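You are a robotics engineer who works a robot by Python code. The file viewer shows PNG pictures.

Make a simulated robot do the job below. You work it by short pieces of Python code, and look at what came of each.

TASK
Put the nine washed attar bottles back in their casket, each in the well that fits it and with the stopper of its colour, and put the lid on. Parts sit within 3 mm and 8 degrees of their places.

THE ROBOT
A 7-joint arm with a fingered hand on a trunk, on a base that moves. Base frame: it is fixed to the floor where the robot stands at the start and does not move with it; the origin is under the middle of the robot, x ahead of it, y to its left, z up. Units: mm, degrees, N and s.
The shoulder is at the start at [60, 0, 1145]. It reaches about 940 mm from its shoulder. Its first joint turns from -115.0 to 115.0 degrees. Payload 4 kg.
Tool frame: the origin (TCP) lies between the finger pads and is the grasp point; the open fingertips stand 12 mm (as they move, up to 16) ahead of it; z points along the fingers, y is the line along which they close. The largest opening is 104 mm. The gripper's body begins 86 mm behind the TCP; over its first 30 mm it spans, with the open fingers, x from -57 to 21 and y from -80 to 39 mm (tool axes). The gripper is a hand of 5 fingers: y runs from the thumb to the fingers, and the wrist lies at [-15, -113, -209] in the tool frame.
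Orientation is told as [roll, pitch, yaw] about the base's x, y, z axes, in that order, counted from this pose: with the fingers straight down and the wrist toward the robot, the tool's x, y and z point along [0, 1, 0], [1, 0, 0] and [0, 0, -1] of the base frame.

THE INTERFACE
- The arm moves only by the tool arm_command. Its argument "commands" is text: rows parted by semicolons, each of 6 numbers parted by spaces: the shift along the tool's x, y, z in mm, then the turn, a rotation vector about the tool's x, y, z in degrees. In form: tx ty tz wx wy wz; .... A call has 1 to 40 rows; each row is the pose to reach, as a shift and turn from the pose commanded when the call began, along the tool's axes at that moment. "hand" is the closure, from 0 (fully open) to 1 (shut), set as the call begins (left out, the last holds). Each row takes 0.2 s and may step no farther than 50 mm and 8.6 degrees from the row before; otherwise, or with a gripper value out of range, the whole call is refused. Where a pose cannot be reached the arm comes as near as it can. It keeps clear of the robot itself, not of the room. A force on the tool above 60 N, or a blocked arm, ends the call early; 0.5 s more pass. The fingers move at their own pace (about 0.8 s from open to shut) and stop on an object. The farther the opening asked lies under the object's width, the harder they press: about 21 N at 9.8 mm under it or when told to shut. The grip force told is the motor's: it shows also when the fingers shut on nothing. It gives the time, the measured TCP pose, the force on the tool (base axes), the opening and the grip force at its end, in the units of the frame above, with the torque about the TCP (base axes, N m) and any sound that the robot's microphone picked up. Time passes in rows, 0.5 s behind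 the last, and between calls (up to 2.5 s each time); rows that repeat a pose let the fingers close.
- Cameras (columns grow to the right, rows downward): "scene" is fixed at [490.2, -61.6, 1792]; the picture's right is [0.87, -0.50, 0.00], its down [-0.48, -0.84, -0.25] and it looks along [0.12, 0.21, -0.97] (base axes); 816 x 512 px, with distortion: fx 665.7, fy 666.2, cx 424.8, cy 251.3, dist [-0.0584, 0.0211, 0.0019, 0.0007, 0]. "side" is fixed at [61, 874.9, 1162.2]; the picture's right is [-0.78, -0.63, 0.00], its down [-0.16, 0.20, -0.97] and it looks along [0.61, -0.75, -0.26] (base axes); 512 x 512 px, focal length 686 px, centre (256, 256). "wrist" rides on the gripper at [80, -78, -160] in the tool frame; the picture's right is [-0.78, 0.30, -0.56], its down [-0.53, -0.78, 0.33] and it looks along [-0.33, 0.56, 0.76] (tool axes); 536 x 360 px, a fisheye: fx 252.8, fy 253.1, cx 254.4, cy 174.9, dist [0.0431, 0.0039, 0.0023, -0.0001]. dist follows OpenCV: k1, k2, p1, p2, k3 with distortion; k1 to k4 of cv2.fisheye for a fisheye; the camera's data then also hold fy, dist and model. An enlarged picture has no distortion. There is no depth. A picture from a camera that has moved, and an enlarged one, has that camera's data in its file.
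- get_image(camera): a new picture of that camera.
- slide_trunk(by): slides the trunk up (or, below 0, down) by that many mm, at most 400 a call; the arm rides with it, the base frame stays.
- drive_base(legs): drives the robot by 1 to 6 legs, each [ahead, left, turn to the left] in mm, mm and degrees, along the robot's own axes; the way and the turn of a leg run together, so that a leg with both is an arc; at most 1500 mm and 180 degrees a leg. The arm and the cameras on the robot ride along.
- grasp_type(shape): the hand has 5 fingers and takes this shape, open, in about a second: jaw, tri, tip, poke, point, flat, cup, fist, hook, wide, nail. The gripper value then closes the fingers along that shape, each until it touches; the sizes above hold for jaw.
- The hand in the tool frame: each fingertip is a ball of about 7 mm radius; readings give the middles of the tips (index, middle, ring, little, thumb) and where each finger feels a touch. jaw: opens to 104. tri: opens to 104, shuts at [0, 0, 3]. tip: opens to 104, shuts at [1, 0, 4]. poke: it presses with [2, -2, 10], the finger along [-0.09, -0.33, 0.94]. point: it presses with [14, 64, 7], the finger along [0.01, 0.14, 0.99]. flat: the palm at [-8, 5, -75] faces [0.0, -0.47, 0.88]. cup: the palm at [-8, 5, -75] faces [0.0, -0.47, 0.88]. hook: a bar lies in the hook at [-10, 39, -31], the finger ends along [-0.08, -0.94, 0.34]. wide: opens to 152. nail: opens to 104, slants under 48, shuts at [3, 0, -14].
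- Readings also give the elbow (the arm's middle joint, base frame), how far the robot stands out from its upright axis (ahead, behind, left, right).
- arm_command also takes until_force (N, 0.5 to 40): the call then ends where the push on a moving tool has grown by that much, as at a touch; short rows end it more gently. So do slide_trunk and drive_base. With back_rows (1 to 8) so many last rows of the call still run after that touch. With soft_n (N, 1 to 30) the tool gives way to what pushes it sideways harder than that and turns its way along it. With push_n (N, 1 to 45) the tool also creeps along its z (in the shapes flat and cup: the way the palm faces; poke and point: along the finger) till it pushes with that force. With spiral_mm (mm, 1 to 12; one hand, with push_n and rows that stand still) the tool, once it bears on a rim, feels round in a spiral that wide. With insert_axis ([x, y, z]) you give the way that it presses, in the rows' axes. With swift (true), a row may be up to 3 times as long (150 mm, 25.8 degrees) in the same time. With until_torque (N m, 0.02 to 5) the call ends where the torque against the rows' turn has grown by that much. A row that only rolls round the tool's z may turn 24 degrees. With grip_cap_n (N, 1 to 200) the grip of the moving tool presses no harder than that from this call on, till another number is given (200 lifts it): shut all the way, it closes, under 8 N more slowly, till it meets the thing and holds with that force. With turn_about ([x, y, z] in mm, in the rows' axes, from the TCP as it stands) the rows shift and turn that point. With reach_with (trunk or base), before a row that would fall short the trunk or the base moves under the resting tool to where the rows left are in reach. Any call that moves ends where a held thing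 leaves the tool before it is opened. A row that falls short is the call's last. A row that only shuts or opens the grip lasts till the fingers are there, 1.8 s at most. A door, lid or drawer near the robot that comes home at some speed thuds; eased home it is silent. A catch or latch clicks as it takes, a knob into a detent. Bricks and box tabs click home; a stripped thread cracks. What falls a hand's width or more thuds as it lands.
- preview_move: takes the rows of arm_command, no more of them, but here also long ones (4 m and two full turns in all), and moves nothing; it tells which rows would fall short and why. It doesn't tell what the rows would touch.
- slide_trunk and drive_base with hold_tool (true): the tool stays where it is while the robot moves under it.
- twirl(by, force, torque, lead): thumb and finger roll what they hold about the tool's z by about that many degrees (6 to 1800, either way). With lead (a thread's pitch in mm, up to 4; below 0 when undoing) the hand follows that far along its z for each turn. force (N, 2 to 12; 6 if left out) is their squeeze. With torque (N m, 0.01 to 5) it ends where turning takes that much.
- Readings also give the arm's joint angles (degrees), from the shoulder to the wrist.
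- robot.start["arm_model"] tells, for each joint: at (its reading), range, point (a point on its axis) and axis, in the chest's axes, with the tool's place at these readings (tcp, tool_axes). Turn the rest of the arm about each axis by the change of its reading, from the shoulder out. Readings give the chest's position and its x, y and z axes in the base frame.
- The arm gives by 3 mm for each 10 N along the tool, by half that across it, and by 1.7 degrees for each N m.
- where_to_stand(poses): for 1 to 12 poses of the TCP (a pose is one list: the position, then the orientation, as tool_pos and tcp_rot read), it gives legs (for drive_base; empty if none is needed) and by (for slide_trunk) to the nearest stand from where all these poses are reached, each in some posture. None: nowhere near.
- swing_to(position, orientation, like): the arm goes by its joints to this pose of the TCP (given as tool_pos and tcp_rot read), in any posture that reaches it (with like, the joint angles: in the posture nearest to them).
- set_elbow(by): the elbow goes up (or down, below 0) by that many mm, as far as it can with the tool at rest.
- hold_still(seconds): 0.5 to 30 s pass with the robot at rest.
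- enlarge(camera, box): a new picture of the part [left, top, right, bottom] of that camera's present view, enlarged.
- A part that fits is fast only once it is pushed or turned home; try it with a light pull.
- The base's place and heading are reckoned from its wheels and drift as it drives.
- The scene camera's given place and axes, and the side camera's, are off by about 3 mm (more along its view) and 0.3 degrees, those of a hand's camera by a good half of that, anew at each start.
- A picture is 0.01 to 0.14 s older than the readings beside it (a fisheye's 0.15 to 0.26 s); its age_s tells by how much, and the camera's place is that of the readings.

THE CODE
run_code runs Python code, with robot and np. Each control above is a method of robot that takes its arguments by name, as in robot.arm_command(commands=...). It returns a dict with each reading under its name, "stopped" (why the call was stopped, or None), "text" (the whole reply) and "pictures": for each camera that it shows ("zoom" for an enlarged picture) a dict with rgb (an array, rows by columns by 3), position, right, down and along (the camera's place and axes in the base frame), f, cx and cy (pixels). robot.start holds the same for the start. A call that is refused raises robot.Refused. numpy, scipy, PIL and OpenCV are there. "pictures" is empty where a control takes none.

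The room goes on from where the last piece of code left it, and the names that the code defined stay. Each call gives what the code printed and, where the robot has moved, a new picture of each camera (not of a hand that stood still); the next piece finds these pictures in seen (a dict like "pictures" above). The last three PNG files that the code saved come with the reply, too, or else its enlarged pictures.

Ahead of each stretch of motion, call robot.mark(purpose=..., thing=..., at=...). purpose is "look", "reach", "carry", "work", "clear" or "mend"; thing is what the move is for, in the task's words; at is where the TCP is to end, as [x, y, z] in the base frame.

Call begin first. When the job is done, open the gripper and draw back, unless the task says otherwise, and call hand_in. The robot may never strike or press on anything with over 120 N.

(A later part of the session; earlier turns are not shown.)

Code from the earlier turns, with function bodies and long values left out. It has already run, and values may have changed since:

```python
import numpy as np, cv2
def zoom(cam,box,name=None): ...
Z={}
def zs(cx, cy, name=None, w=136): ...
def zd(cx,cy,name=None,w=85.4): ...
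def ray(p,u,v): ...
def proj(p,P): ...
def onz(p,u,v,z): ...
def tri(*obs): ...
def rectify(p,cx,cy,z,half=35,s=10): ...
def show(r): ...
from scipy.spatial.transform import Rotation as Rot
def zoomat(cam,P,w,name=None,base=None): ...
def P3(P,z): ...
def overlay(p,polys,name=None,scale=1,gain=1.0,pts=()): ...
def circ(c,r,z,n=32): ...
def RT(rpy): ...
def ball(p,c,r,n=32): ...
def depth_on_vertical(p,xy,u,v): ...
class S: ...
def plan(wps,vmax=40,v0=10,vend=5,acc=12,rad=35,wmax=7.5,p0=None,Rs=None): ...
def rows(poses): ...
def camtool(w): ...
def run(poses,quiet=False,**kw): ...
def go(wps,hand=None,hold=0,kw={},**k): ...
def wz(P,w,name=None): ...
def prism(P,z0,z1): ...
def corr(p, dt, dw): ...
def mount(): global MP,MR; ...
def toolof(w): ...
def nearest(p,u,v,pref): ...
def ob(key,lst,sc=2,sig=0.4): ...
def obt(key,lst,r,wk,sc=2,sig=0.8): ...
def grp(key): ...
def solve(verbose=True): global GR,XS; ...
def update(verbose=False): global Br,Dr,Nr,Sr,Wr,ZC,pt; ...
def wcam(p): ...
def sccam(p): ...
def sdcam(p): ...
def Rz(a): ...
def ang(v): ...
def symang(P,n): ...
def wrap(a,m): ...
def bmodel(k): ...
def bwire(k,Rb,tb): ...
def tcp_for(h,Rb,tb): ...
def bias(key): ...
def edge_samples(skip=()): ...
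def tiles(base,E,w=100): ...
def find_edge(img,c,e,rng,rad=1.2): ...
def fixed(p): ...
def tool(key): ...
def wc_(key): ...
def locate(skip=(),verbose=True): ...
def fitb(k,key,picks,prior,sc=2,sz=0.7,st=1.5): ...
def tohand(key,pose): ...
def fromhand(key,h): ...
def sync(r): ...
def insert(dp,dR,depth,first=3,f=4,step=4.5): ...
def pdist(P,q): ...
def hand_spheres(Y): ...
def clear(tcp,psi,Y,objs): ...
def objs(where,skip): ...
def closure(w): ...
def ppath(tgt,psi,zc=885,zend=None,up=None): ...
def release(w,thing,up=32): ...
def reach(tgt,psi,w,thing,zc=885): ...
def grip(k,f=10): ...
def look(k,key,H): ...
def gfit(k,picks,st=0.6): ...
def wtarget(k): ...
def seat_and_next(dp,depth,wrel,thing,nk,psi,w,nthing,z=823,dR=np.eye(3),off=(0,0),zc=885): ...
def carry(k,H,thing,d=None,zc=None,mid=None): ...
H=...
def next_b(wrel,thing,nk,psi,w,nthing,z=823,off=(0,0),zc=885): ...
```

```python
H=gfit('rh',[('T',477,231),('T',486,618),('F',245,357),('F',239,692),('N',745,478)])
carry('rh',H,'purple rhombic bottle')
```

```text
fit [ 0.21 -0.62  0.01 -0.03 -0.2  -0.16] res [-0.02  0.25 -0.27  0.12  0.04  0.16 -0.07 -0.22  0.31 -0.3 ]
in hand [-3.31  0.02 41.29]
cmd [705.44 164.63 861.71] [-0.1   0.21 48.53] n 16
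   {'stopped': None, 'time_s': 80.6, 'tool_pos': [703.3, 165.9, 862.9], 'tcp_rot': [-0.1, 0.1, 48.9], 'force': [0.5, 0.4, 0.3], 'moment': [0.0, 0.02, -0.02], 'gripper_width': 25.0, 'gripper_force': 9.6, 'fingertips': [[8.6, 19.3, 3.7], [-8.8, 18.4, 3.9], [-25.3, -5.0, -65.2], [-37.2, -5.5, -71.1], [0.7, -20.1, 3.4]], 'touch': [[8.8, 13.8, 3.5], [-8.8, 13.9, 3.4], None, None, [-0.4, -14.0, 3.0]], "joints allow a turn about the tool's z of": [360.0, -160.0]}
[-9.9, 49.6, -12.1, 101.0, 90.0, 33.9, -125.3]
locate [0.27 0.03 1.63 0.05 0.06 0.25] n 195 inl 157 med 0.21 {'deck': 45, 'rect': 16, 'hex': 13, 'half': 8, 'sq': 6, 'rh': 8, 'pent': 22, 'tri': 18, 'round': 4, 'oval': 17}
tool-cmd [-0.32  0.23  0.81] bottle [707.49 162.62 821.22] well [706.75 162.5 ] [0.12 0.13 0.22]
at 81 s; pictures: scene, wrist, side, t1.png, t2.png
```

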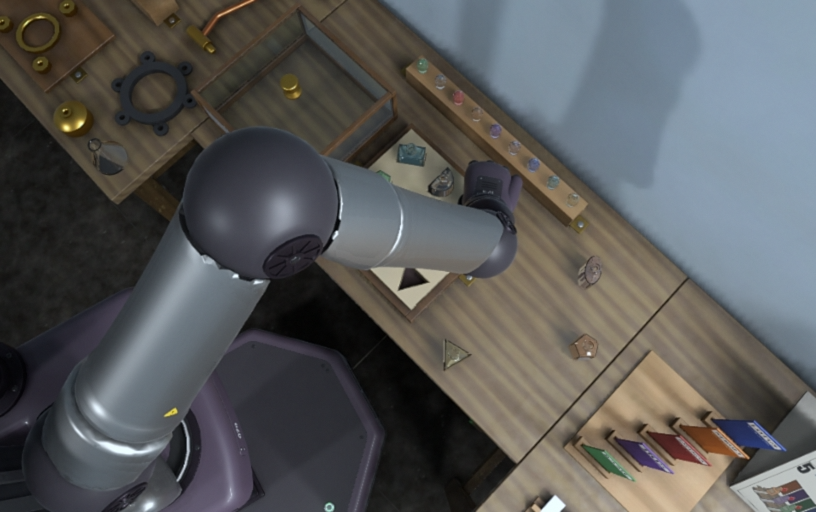

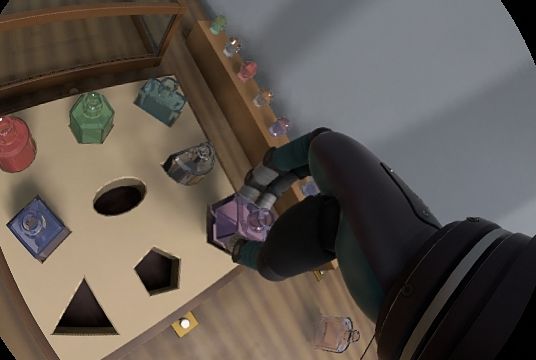

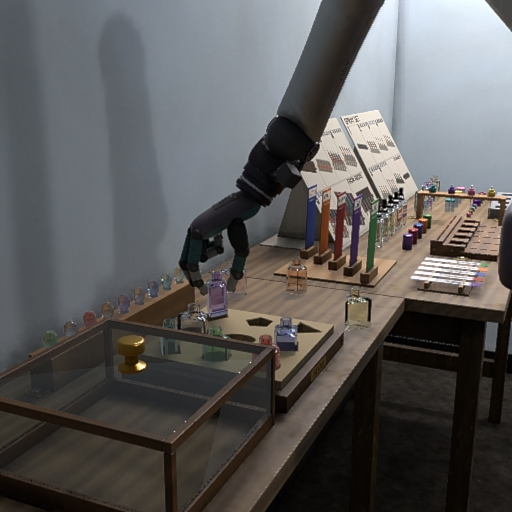

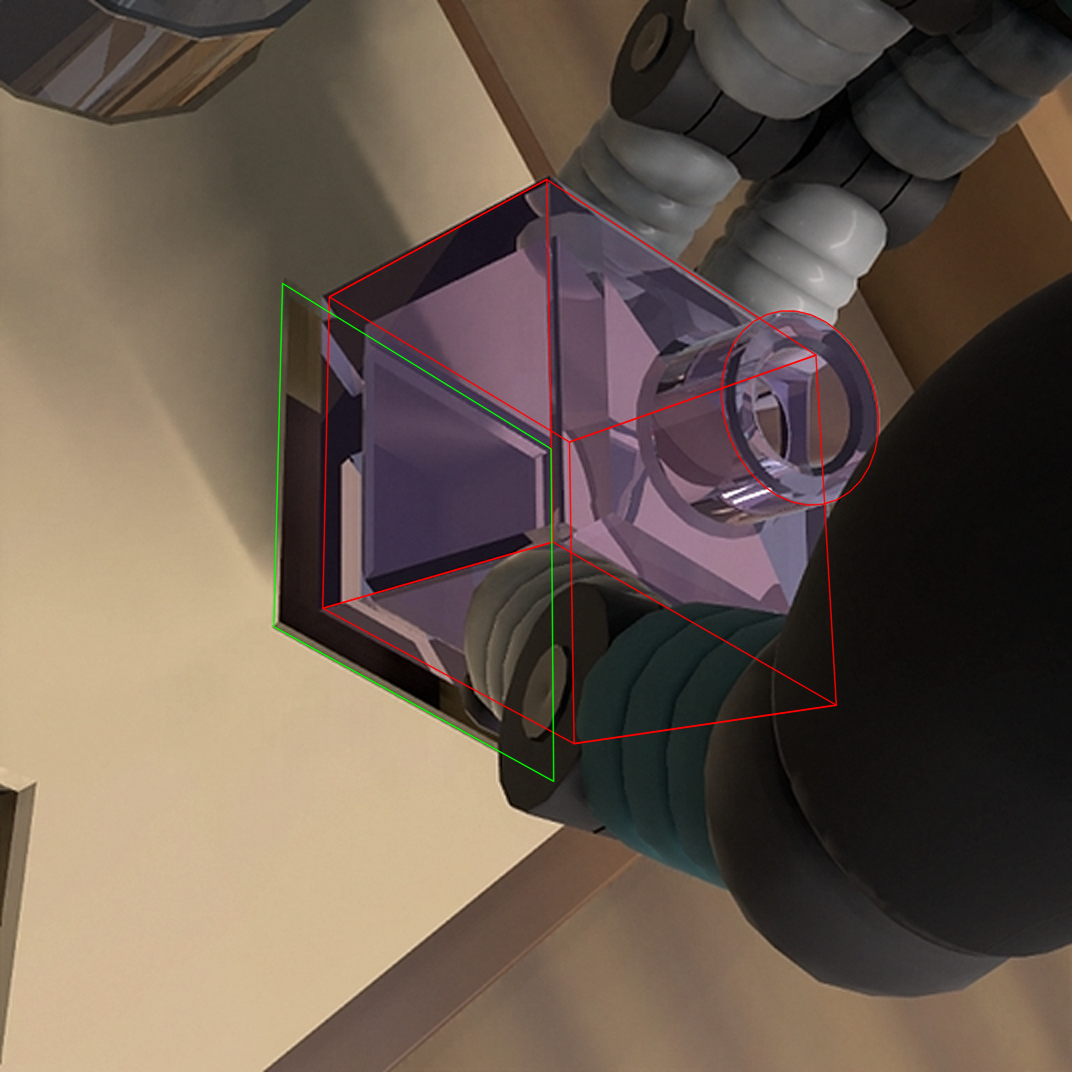

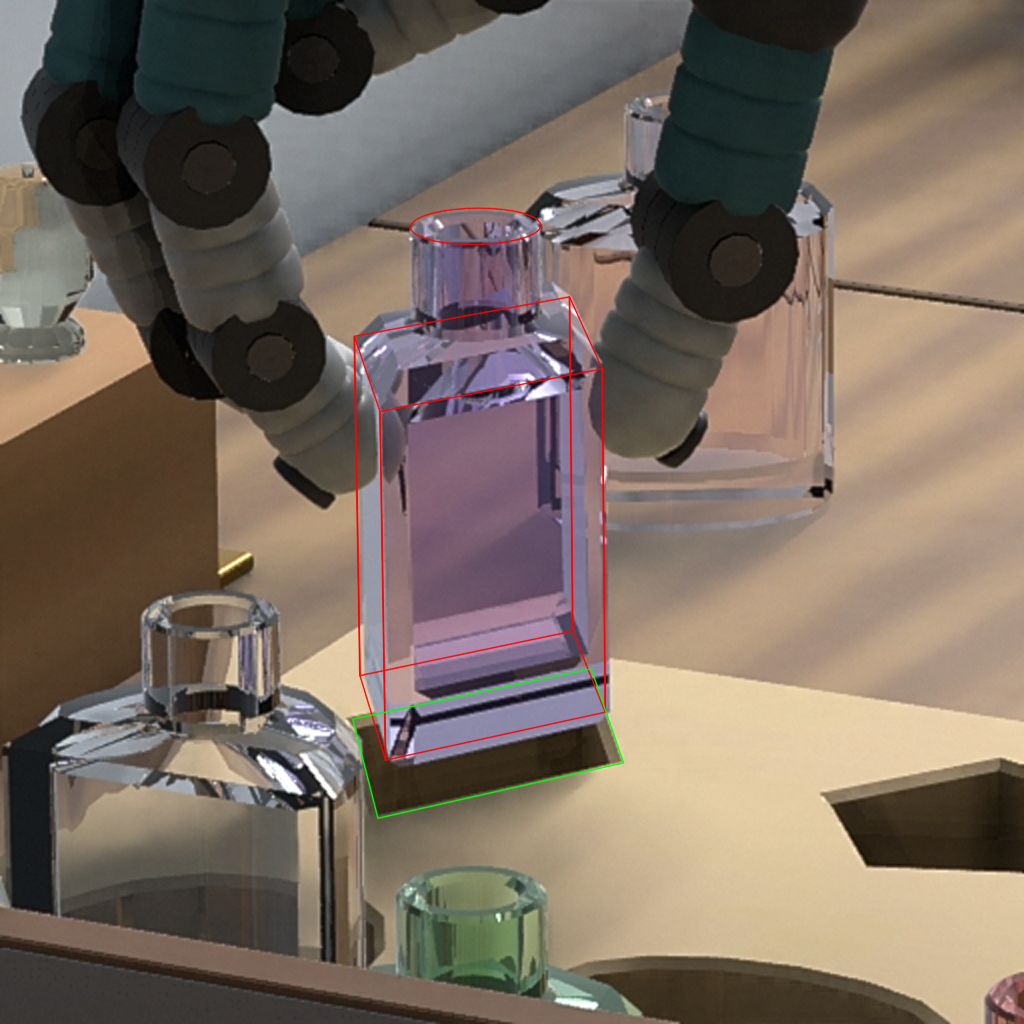

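```python
r=insert(np.array([-0.45,0.0]),np.eye(3),29.1)
if not r['stopped'] and r['force'][2]<3.5:
    r=next_b(39,'purple rhombic bottle','pent',-9.7,46,'amber pentagonal bottle',off=(0,-0.5),z=823.3)
    try: locate(skip=('sq','rect','round','hex','half','rh')); print(tool('g_pent')[0]-S.p)
    except Exception as e: print('no deck')
```

```text
cmd [704.99 164.63 832.61] [-0.1   0.21 48.53] n 9
   {'stopped': None, 'time_s': 82.8, 'tool_pos': [704.4, 164.7, 832.9], 'tcp_rot': [-0.1, 0.1, 48.8], 'force': [0.4, -0.8, -0.7], 'moment': [0.01, -0.05, -0.03], 'gripper_width': 25.0, 'gripper_force': 9.6, 'fingertips': [[8.6, 19.3, 3.7], [-8.8, 18.4, 3.9], [-25.3, -5.0, -65.2], [-37.2, -5.5, -71.1], [0.7, -20.1, 3.4]], 'touch': [[8.0, 14.1, 4.8], [-9.1, 14.4, 3.9], None, None, [-0.6, -14.3, 3.0]], "joints allow a turn about the tool's z of": [360.0, -160.0]}
cmd [744.64 -90.6  822.6 ] [-0.   0.  -9.7] n 14
   {'stopped': None, 'time_s': 88.5, 'tool_pos': [743.2, -90.1, 823.4], 'tcp_rot': [0.0, -0.2, -9.4], 'force': [0.6, -0.4, 0.6], 'moment': [-0.02, 0.0, 0.0], 'gripper_width': 44.7, 'gripper_force': 0.0, 'fingertips': [[8.5, 30.2, 4.1], [-9.7, 29.0, 4.2], [-25.2, -6.9, -56.1], [-35.4, -7.6, -61.7], [-0.7, -31.0, 2.7]], "joints allow a turn about the tool's z of": [350.0, -160.0]}
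[1.0, 59.4, -24.7, 96.0, 122.0, 23.1, -114.5]
cmd [744.64 -90.6  822.6 ] [-0.   0.  -9.7] n 2
   {'stopped': None, 'time_s': 90.6, 'tool_pos': [742.6, -91.2, 822.4], 'tcp_rot': [0.1, -0.1, -9.4], 'force': [-0.4, 0.9, -0.2], 'mean force': [-0.09, 0.01, 0.13], 'moment': [0.0, 0.03, -0.04], 'gripper_width': 26.2, 'gripper_force': 8.3, 'fingertips': [[7.2, 20.2, 4.3], [-8.6, 19.8, 3.5], [-25.2, -5.2, -63.8], [-36.0, -7.4, -68.9], [-0.1, -20.9, 2.4]], 'touch': [[5.9, 15.9, 3.9], [-6.0, 14.7, 3.4], None, None, [0.7, -15.9, 3.4]], "joints allow a turn about the tool's z of": [350.0, -160.0]}
tool-cmd [-1.65  0.2   0.07]
no deck
at 91 s; pictures: scene, wrist, side, t1.png
```

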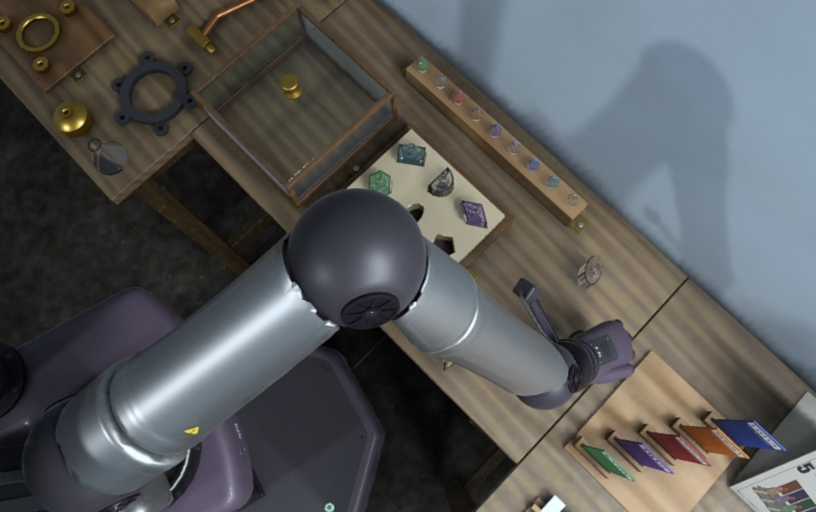

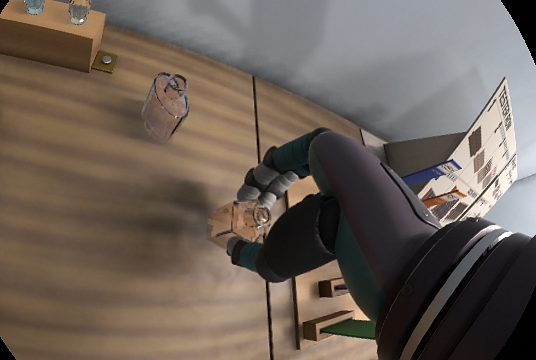

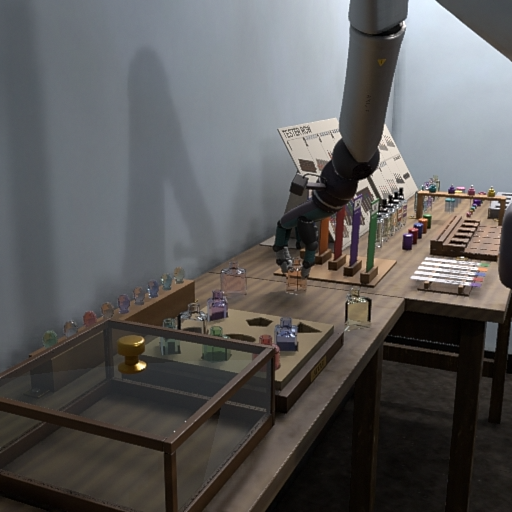

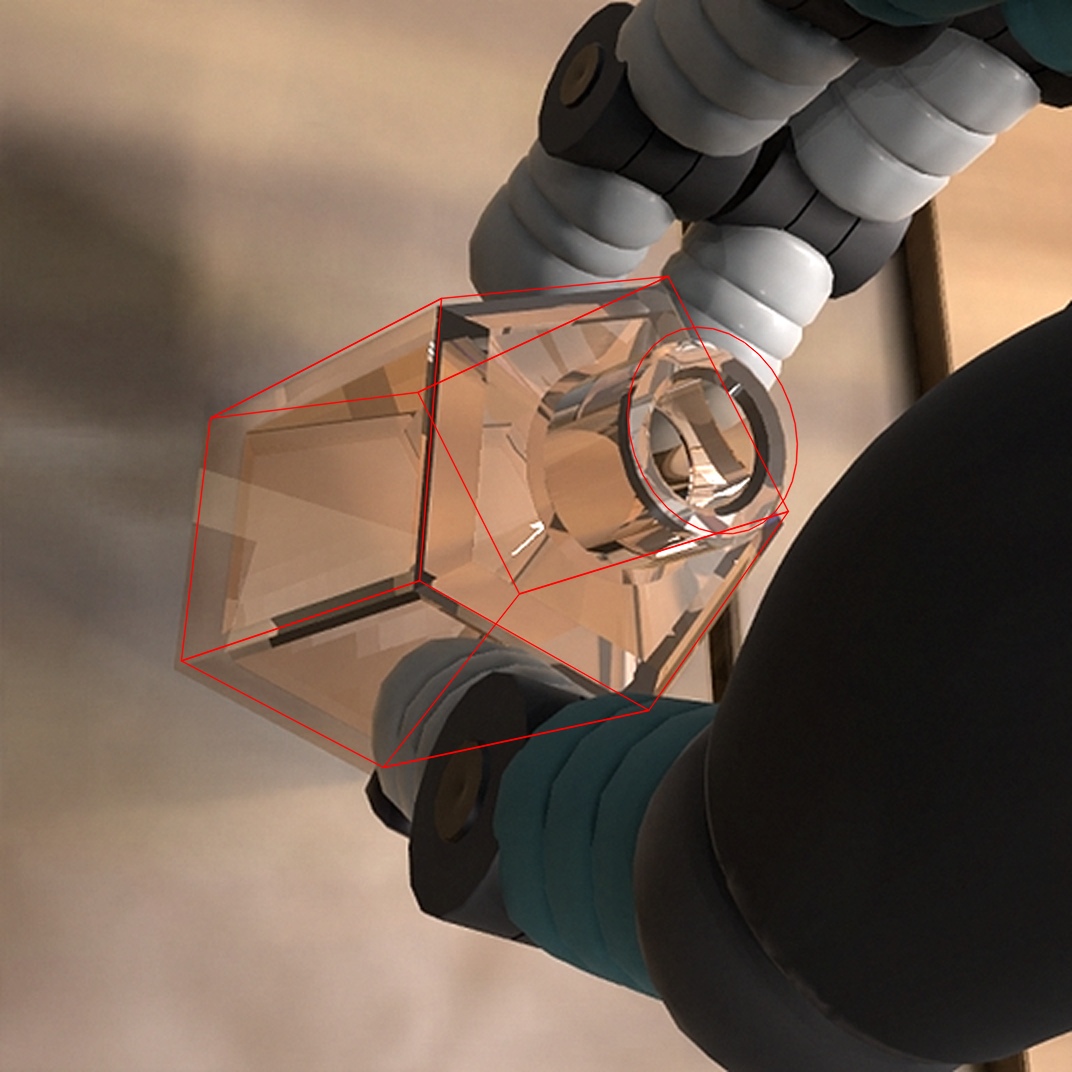

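```python
H=gfit('pent',[('T',438,305),('T',666,283),('T',783,520),('T',414,588),('F',206,424),('F',174,668),('N',703,441)])
carry('pent',H,'amber pentagonal bottle')
```

```text
fit [-0.85  0.3  -0.09 -0.09 -0.12 -0.39] res [-0.21  0.05 -0.19  0.15  0.04  0.11 -0.24  0.08  0.   -0.03  0.1  -0.12  0.51 -0.26]
in hand [ 0.07  0.11 40.51]
cmd [642.48 144.48 860.94] [ 0.25  0.03 15.16] n 15
   {'stopped': None, 'time_s': 93.9, 'tool_pos': [640.4, 145.2, 861.4], 'tcp_rot': [0.4, 0.1, 15.4], 'force': [-0.3, -0.7, -0.8], 'moment': [0.01, 0.01, 0.0], 'gripper_width': 25.6, 'gripper_force': 9.3, 'fingertips': [[8.9, 19.6, 4.2], [-9.3, 19.0, 4.8], [-24.6, -4.6, -65.8], [-37.1, -5.7, -70.7], [1.2, -21.1, 3.0]], 'touch': [[7.8, 15.7, 4.3], [-5.6, 14.9, 4.0], None, None, [0.9, -15.4, 3.1]], "joints allow a turn about the tool's z of": [350.0, -210.0]}
[-29.6, 45.9, -27.0, 121.0, 139.2, 29.0, -135.2]
locate [ 1.28  0.26  2.14 -0.05  0.05  0.12] n 223 inl 167 med 0.2 {'deck': 79, 'rect': 12, 'hex': 10, 'half': 15, 'sq': 4, 'rh': 1, 'pent': 7, 'tri': 17, 'round': 7, 'oval': 15}
tool-cmd [-1.35  0.35  1.98] bottle [641.1  145.03 822.4 ] well [641.35 144.94] [-0.09  0.07  0.12]
at 94 s; pictures: scene, wrist, side, t1.png, t2.png
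```

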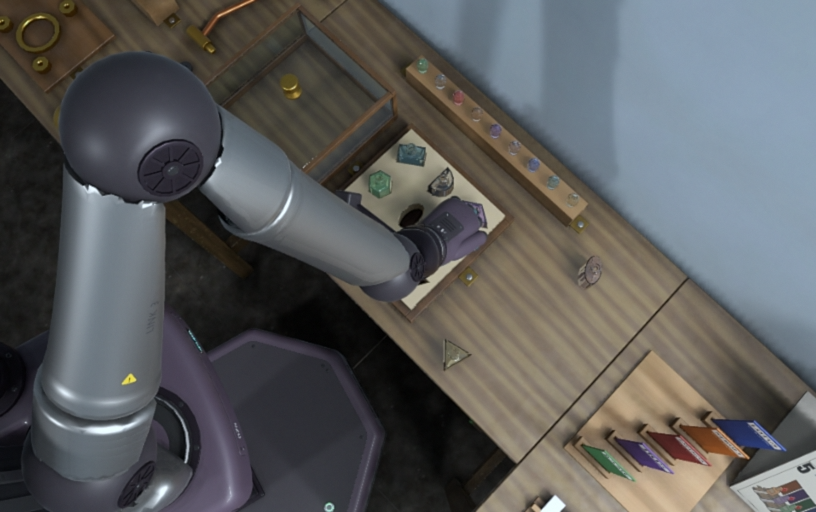

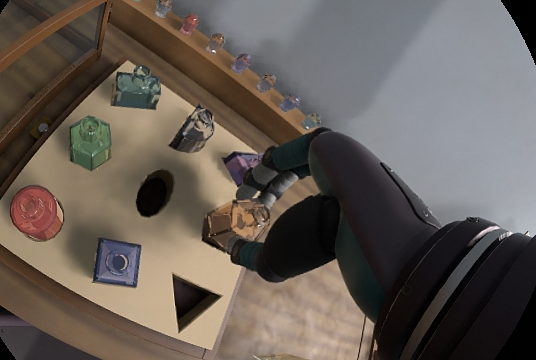

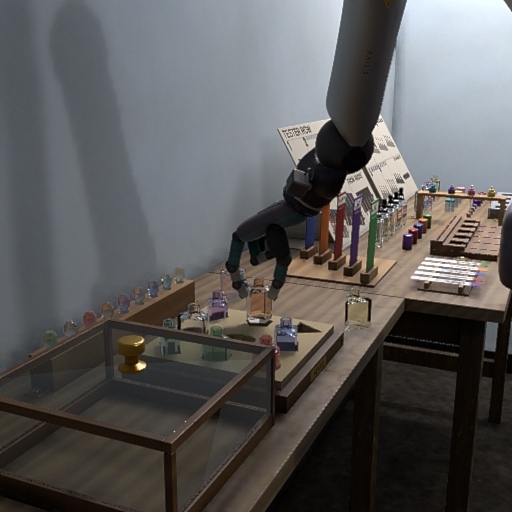

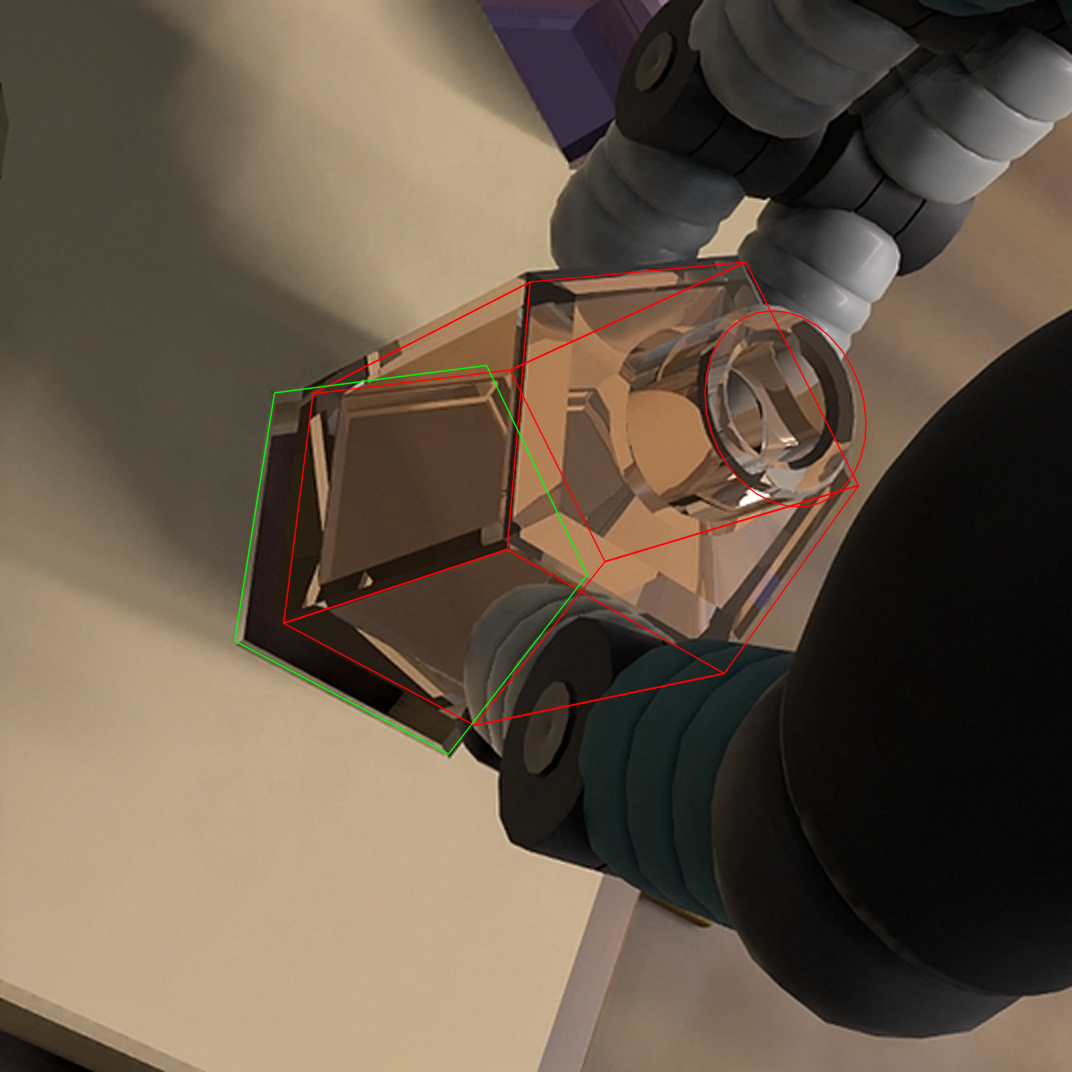

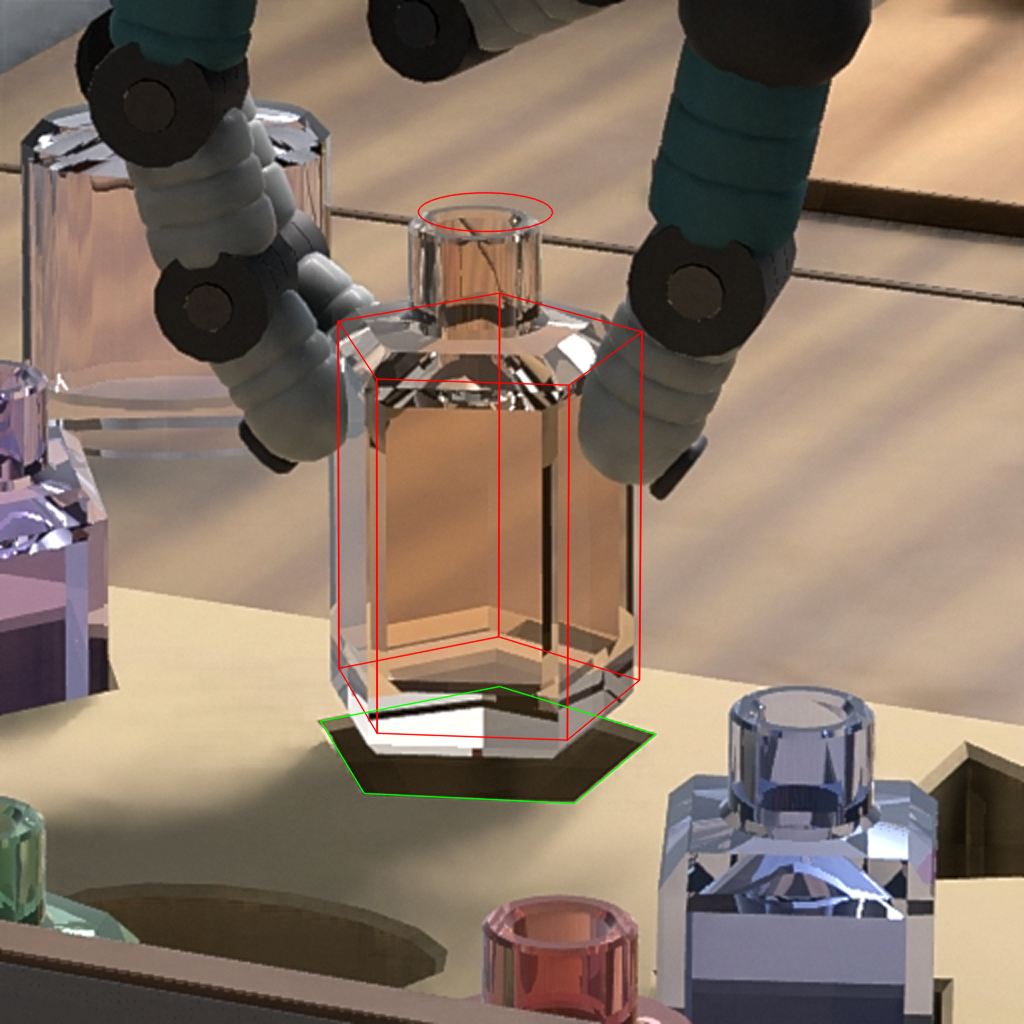

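```python
r=insert(np.array([-0.2,-0.7]),np.eye(3),29.0)
def pv(seq):
    ps=[(np.array(p,float),RT([0,0,a])) for p,a in seq]
    return robot.preview_move(commands=rows(ps))['text'].split('fingertips')[0]
co=bmodel('oval')[0];wo=wtarget('oval')[0];ct=bmodel('tri')[0];wt=wtarget('tri')[0]
for a in(-48,):
    print(a,pv([(np.r_[S.p[:2],885],15),(np.r_[co,885],a),(np.r_[co,823],a),(np.r_[co,910],a),(np.r_[wo,910],a-27),(np.r_[wo,832],a-27),(np.r_[wo,885],a-27),(np.r_[ct,885],-30),(np.r_[ct,823],-30),(np.r_[ct,910],-30),(np.r_[wt,910],-45),(np.r_[wt,832],-45)]))
```

```text
cmd [642.28 143.78 831.94] [ 0.25  0.03 15.16] n 9
   {'stopped': None, 'time_s': 96.1, 'tool_pos': [641.4, 143.6, 832.4], 'tcp_rot': [0.4, 0.1, 15.4], 'force': [-0.8, 0.4, 0.8], 'moment': [0.0, 0.01, 0.02], 'gripper_width': 25.6, 'gripper_force': 10.1, 'fingertips': [[8.9, 19.6, 4.2], [-9.3, 19.0, 4.8], [-24.6, -4.6, -65.8], [-37.1, -5.7, -70.7], [1.2, -21.1, 3.0]], 'touch': [[6.6, 15.9, 3.0], [-5.8, 14.9, 4.1], None, None, [1.0, -14.5, 2.8]], "joints allow a turn about the tool's z of": [350.0, -210.0]}
-48 every row is in reach
at 96 s; pictures: scene, wrist, side
```

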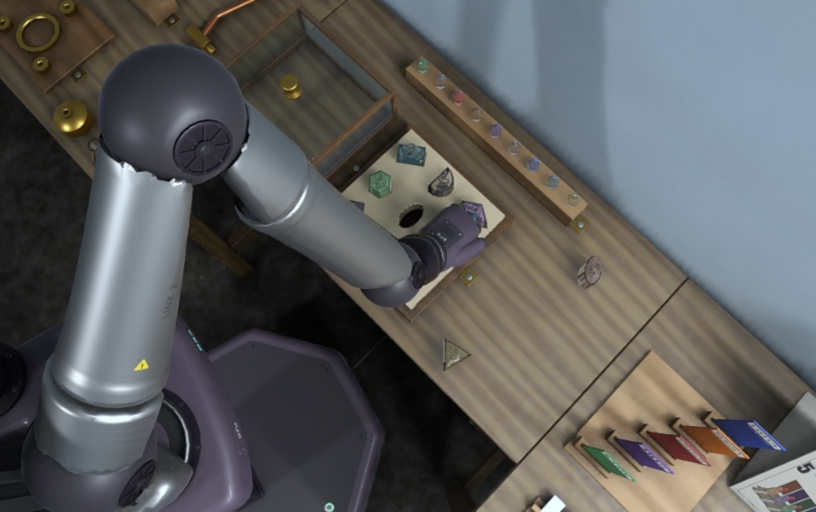

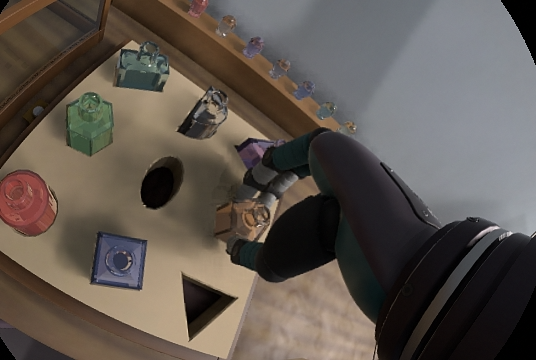

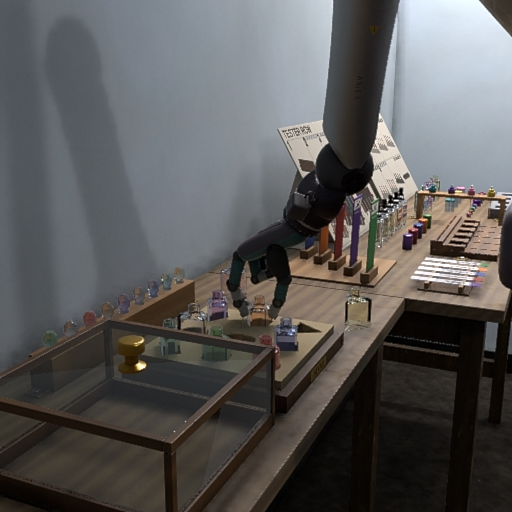

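```python
r=next_b(39,'amber pentagonal bottle','oval',-48.4,40,'pink oval bottle',off=(0,0),z=823.8,zc=890)
try: locate(skip=('sq','rect','round','hex','half','rh','pent')); print(tool('g_oval')[0]-S.p)
except Exception as e: print('no deck')
```

```text
cmd [816.09  -1.12 823.1 ] [ -0.    0.  -48.4] n 15
   {'stopped': None, 'time_s': 101.7, 'tool_pos': [814.6, 0.3, 823.7], 'tcp_rot': [0.0, 0.0, -48.5], 'force': [-0.9, 0.5, 0.4], 'moment': [-0.01, 0.0, -0.01], 'gripper_width': 39.5, 'gripper_force': 0.1, 'fingertips': [[7.1, 25.8, 4.2], [-9.0, 26.4, 4.4], [-25.3, -7.1, -54.6], [-37.1, -7.8, -61.2], [0.0, -27.5, 2.8]], "joints allow a turn about the tool's z of": [90.0, -160.0]}
[-13.1, 64.1, -19.0, 79.3, 140.2, -20.5, -88.1]
cmd [816.09  -1.12 823.1 ] [ -0.    0.  -48.4] n 2
   {'stopped': None, 'time_s': 103.4, 'tool_pos': [814.7, 0.5, 823.8], 'tcp_rot': [0.0, 0.0, -48.5], 'force': [0.5, 0.2, 0.5], 'mean force': [-0.1, -0.16, 0.23], 'moment': [0.02, -0.02, 0.01], 'gripper_width': 20.3, 'gripper_force': 10.4, 'fingertips': [[8.6, 16.5, 4.2], [-9.6, 19.0, 4.2], [-24.9, -7.5, -59.7], [-36.4, -7.9, -65.7], [0.8, -18.3, 3.3]], 'touch': [[7.5, 12.3, 4.4], [-9.3, 12.1, 3.9], None, None, [-0.3, -11.5, 3.5]], "joints allow a turn about the tool's z of": [90.0, -160.0]}
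tool-cmd [-3.14  1.33 -0.43]
no deck
at 103 s; pictures: scene, wrist, side, t1.png
```

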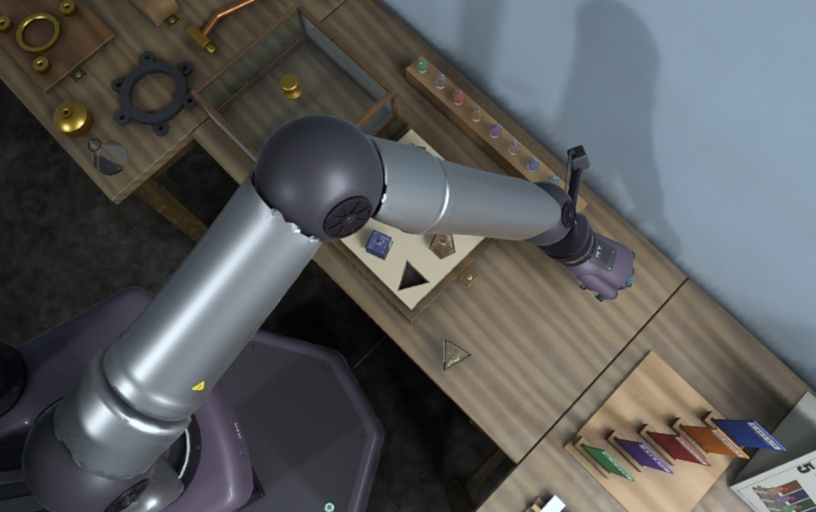

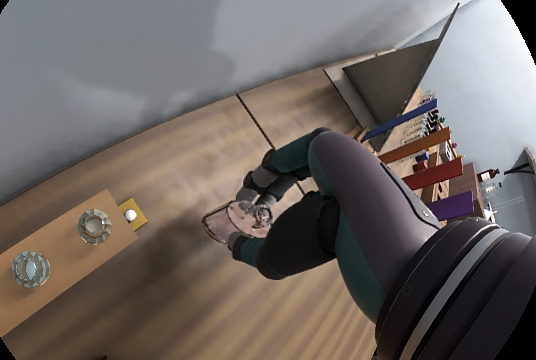

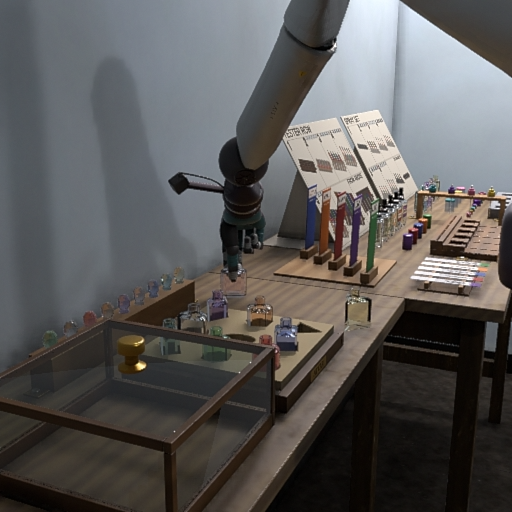

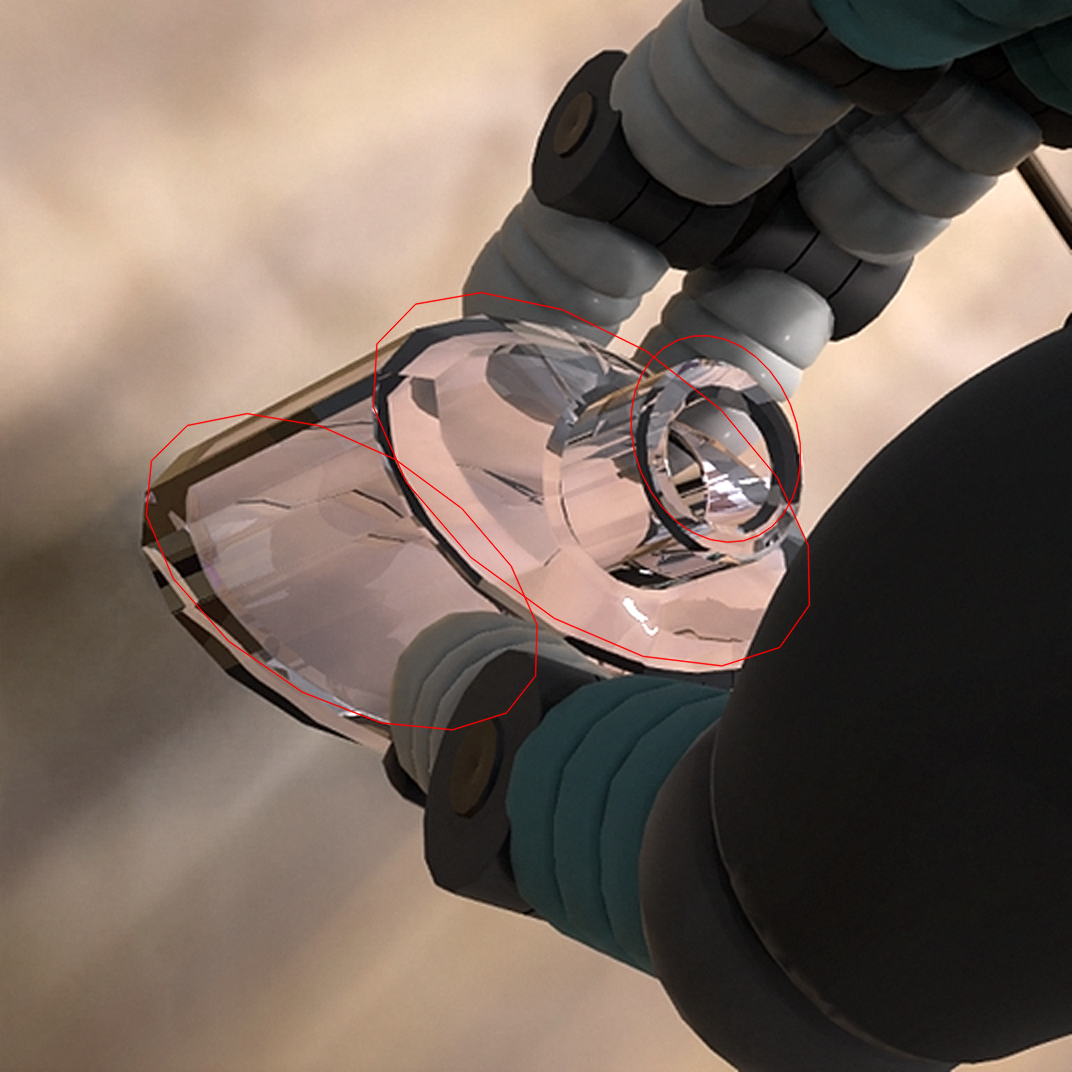

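```python
H=gfit('oval',[('T',418,330),('T',483,315),('T',378,373),('T',373,435),('T',645,672),('F',145,491),('F',141,543),('F',167,607),('F',226,672),('N',717,460)])
carry('oval',H,'pink oval bottle')
```

```text
fit [-1.56  0.68 -0.09  0.17 -0.7   0.73] res [-0.25 -0.28 -0.2  -0.07 -0.08 -0.47  0.09 -0.3  -0.05  0.64 -0.26  4.02  0.14 -1.15  0.31 -1.17 -0.02 -1.45  0.33  0.24]
in hand [ 0.38  0.93 40.52]
cmd [624.63 211.06 860.95] [ -0.56   0.48 -76.56] n 15
   {'stopped': None, 'time_s': 106.8, 'tool_pos': [622.7, 211.1, 862.0], 'tcp_rot': [-0.7, 0.7, -76.7], 'force': [-0.3, -0.1, -0.6], 'moment': [-0.01, 0.02, -0.02], 'gripper_width': 20.8, 'gripper_force': 10.0, 'fingertips': [[8.6, 16.5, 4.2], [-9.1, 16.4, 3.3], [-24.6, -3.9, -65.9], [-37.2, -4.5, -70.7], [0.4, -18.1, 3.4]], 'touch': [[7.3, 11.8, 4.0], [-8.4, 11.9, 4.0], None, None, [0.0, -12.8, 3.4]], "joints allow a turn about the tool's z of": [250.0, -50.0]}
[-38.9, 50.7, -7.9, 97.0, 144.3, -52.5, -43.2]
locate [ 3.45 -1.15  1.32 -0.12  0.29  0.14] n 170 inl 115 med 0.13 {'deck': 75, 'rect': 2, 'hex': 8, 'half': 6, 'sq': 0, 'rh': 6, 'pent': 5, 'tri': 0, 'round': 3, 'oval': 10}
tool-cmd [-2.19 -0.78  1.5 ] bottle [622.28 209.68 821.93] well [623.6  210.68] [-0.02  0.4  -0.21]
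at 107 s; pictures: scene, wrist, side, t1.png, t2.png
```

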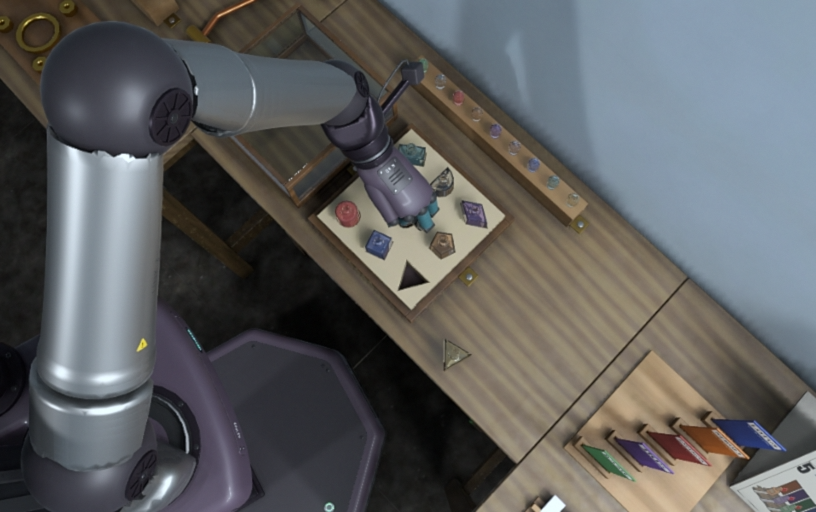

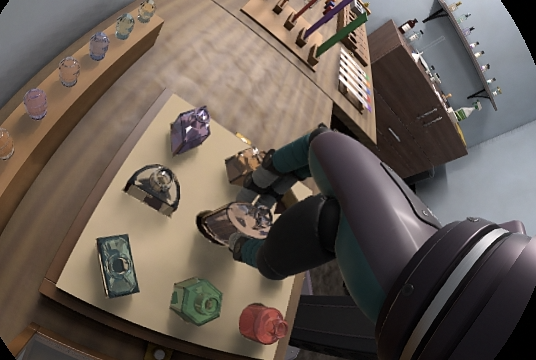

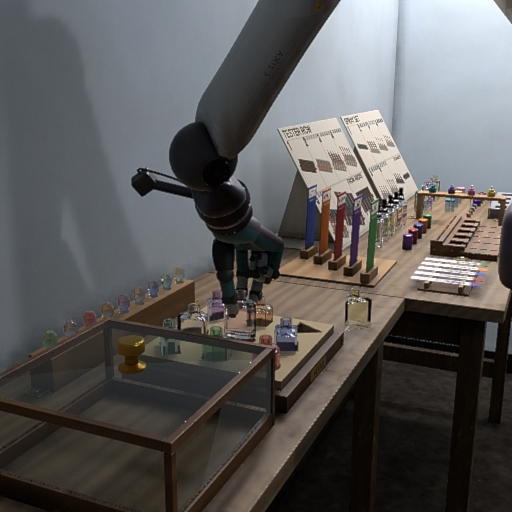

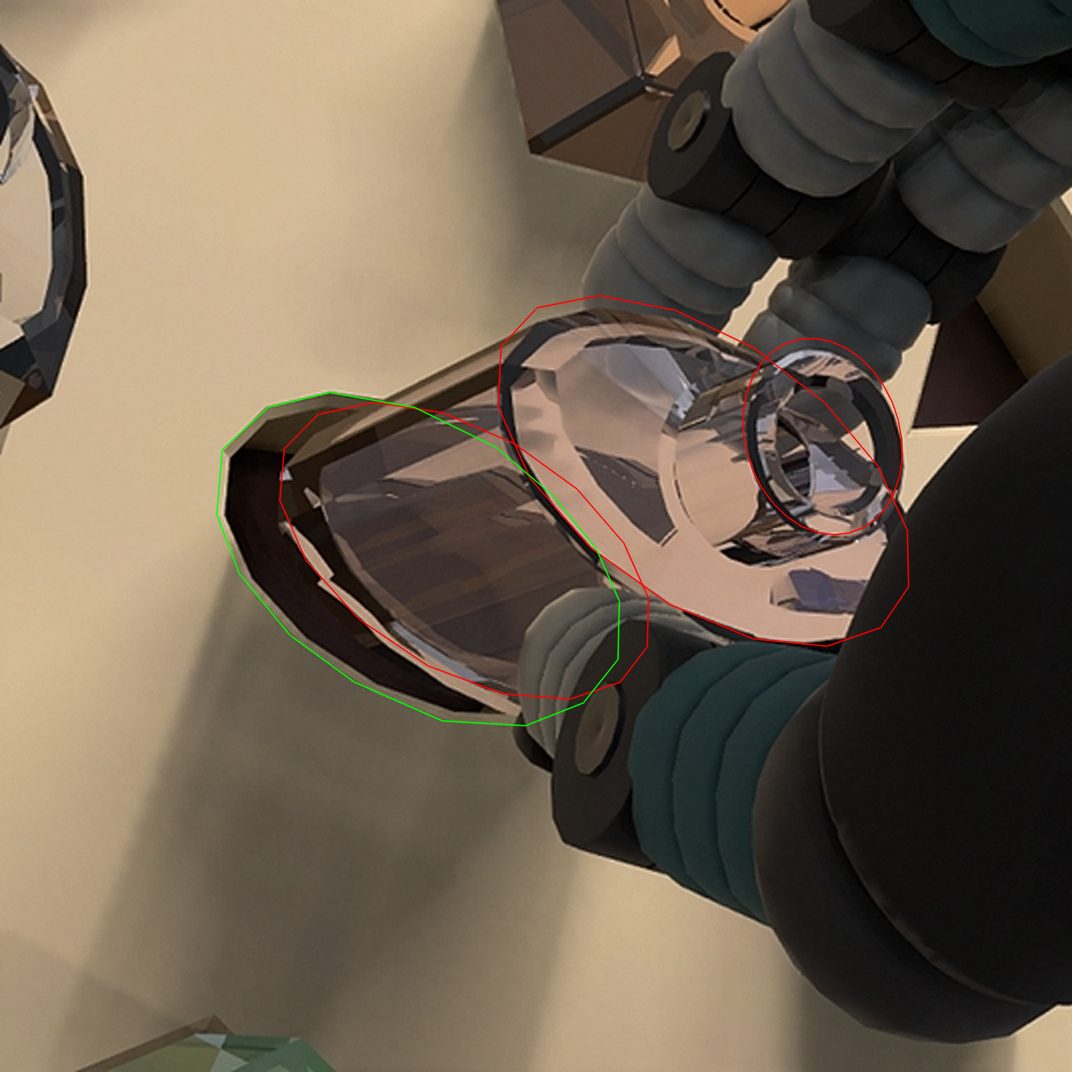

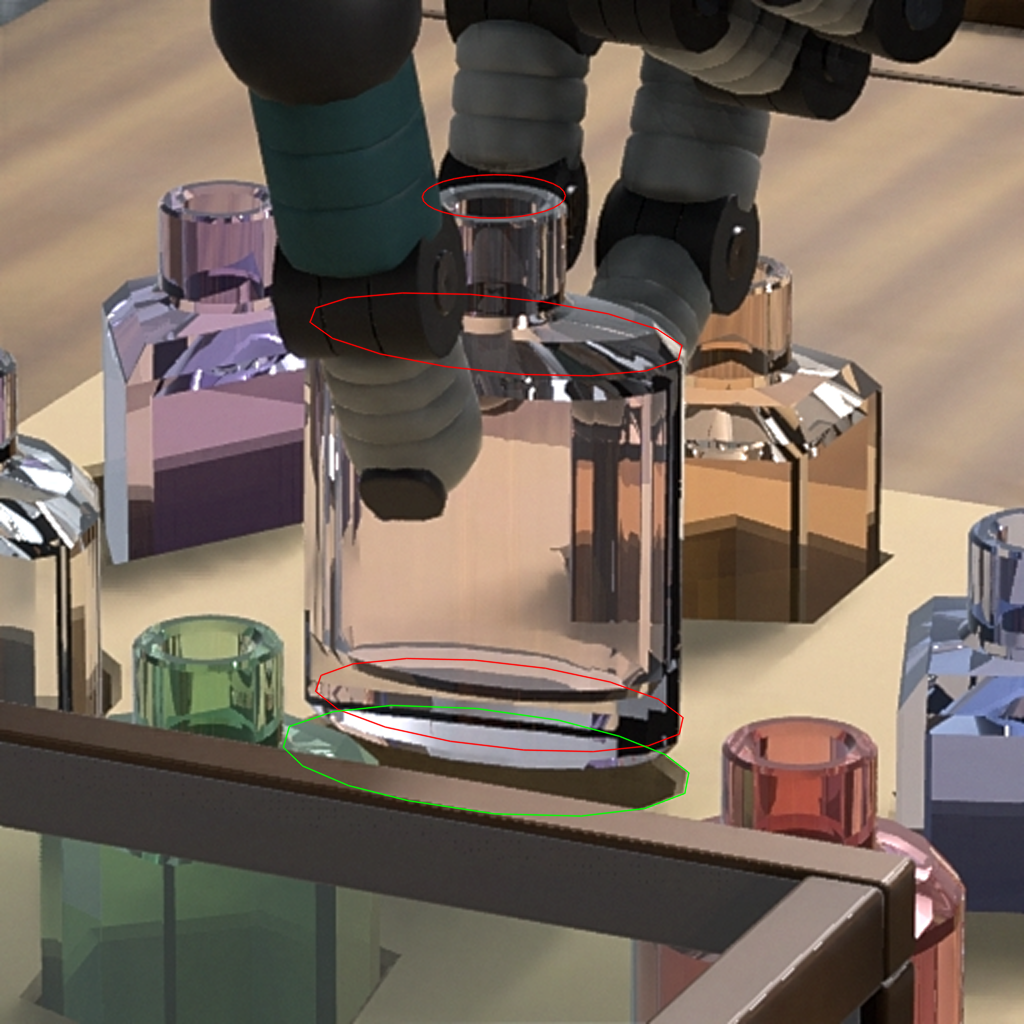

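```python
k='oval'
pk=[('T',418,330),('T',483,315),('T',378,373),('T',373,435),('T',645,672),('F',145,491),('F',141,543),('F',167,607),('F',226,672),('N',717,460)]
pose=fitb(k,'g_oval',pk,(np.eye(3),np.r_[bmodel(k)[0]+[-1.5,1.5],ZC['foot']]),st=0.6,sz=0.4)
H2=tohand('g_oval',pose); print(H2[1])
Rb,tb=fromhand('a_oval',H2); wc,d=wtarget(k); print('bottle',tb,'well',wc,Rot.from_matrix(Rb@Rz(-d)).as_rotvec(degrees=True))
G=[(P3(Wr[k],ZC['deck']),(0,255,0))]
overlay(wc_('a_oval'),bwire(k,Rb,tb)+G,'t1',scale=2,gain=1.5)
overlay(sdcam(Z['a_ovals']),bwire(k,Rb,tb)+G,'t2',scale=2,gain=1.4)
```

```text
fit [-0.28 -0.8  -0.2   0.84  0.38  0.96] res [-0.4  -0.03 -0.4   0.16 -0.16 -0.23  0.11 -0.1   0.24  0.66  0.02 -0.19  0.    0.06  0.25  0.03  0.01 -0.29  0.37 -0.12]
[-0.01 -0.   40.62]
bottle [621.68 210.5  821.84] well [623.6  210.68] [1.07 1.04 0.01]
at 107 s; pictures: t1.png, t2.png
```

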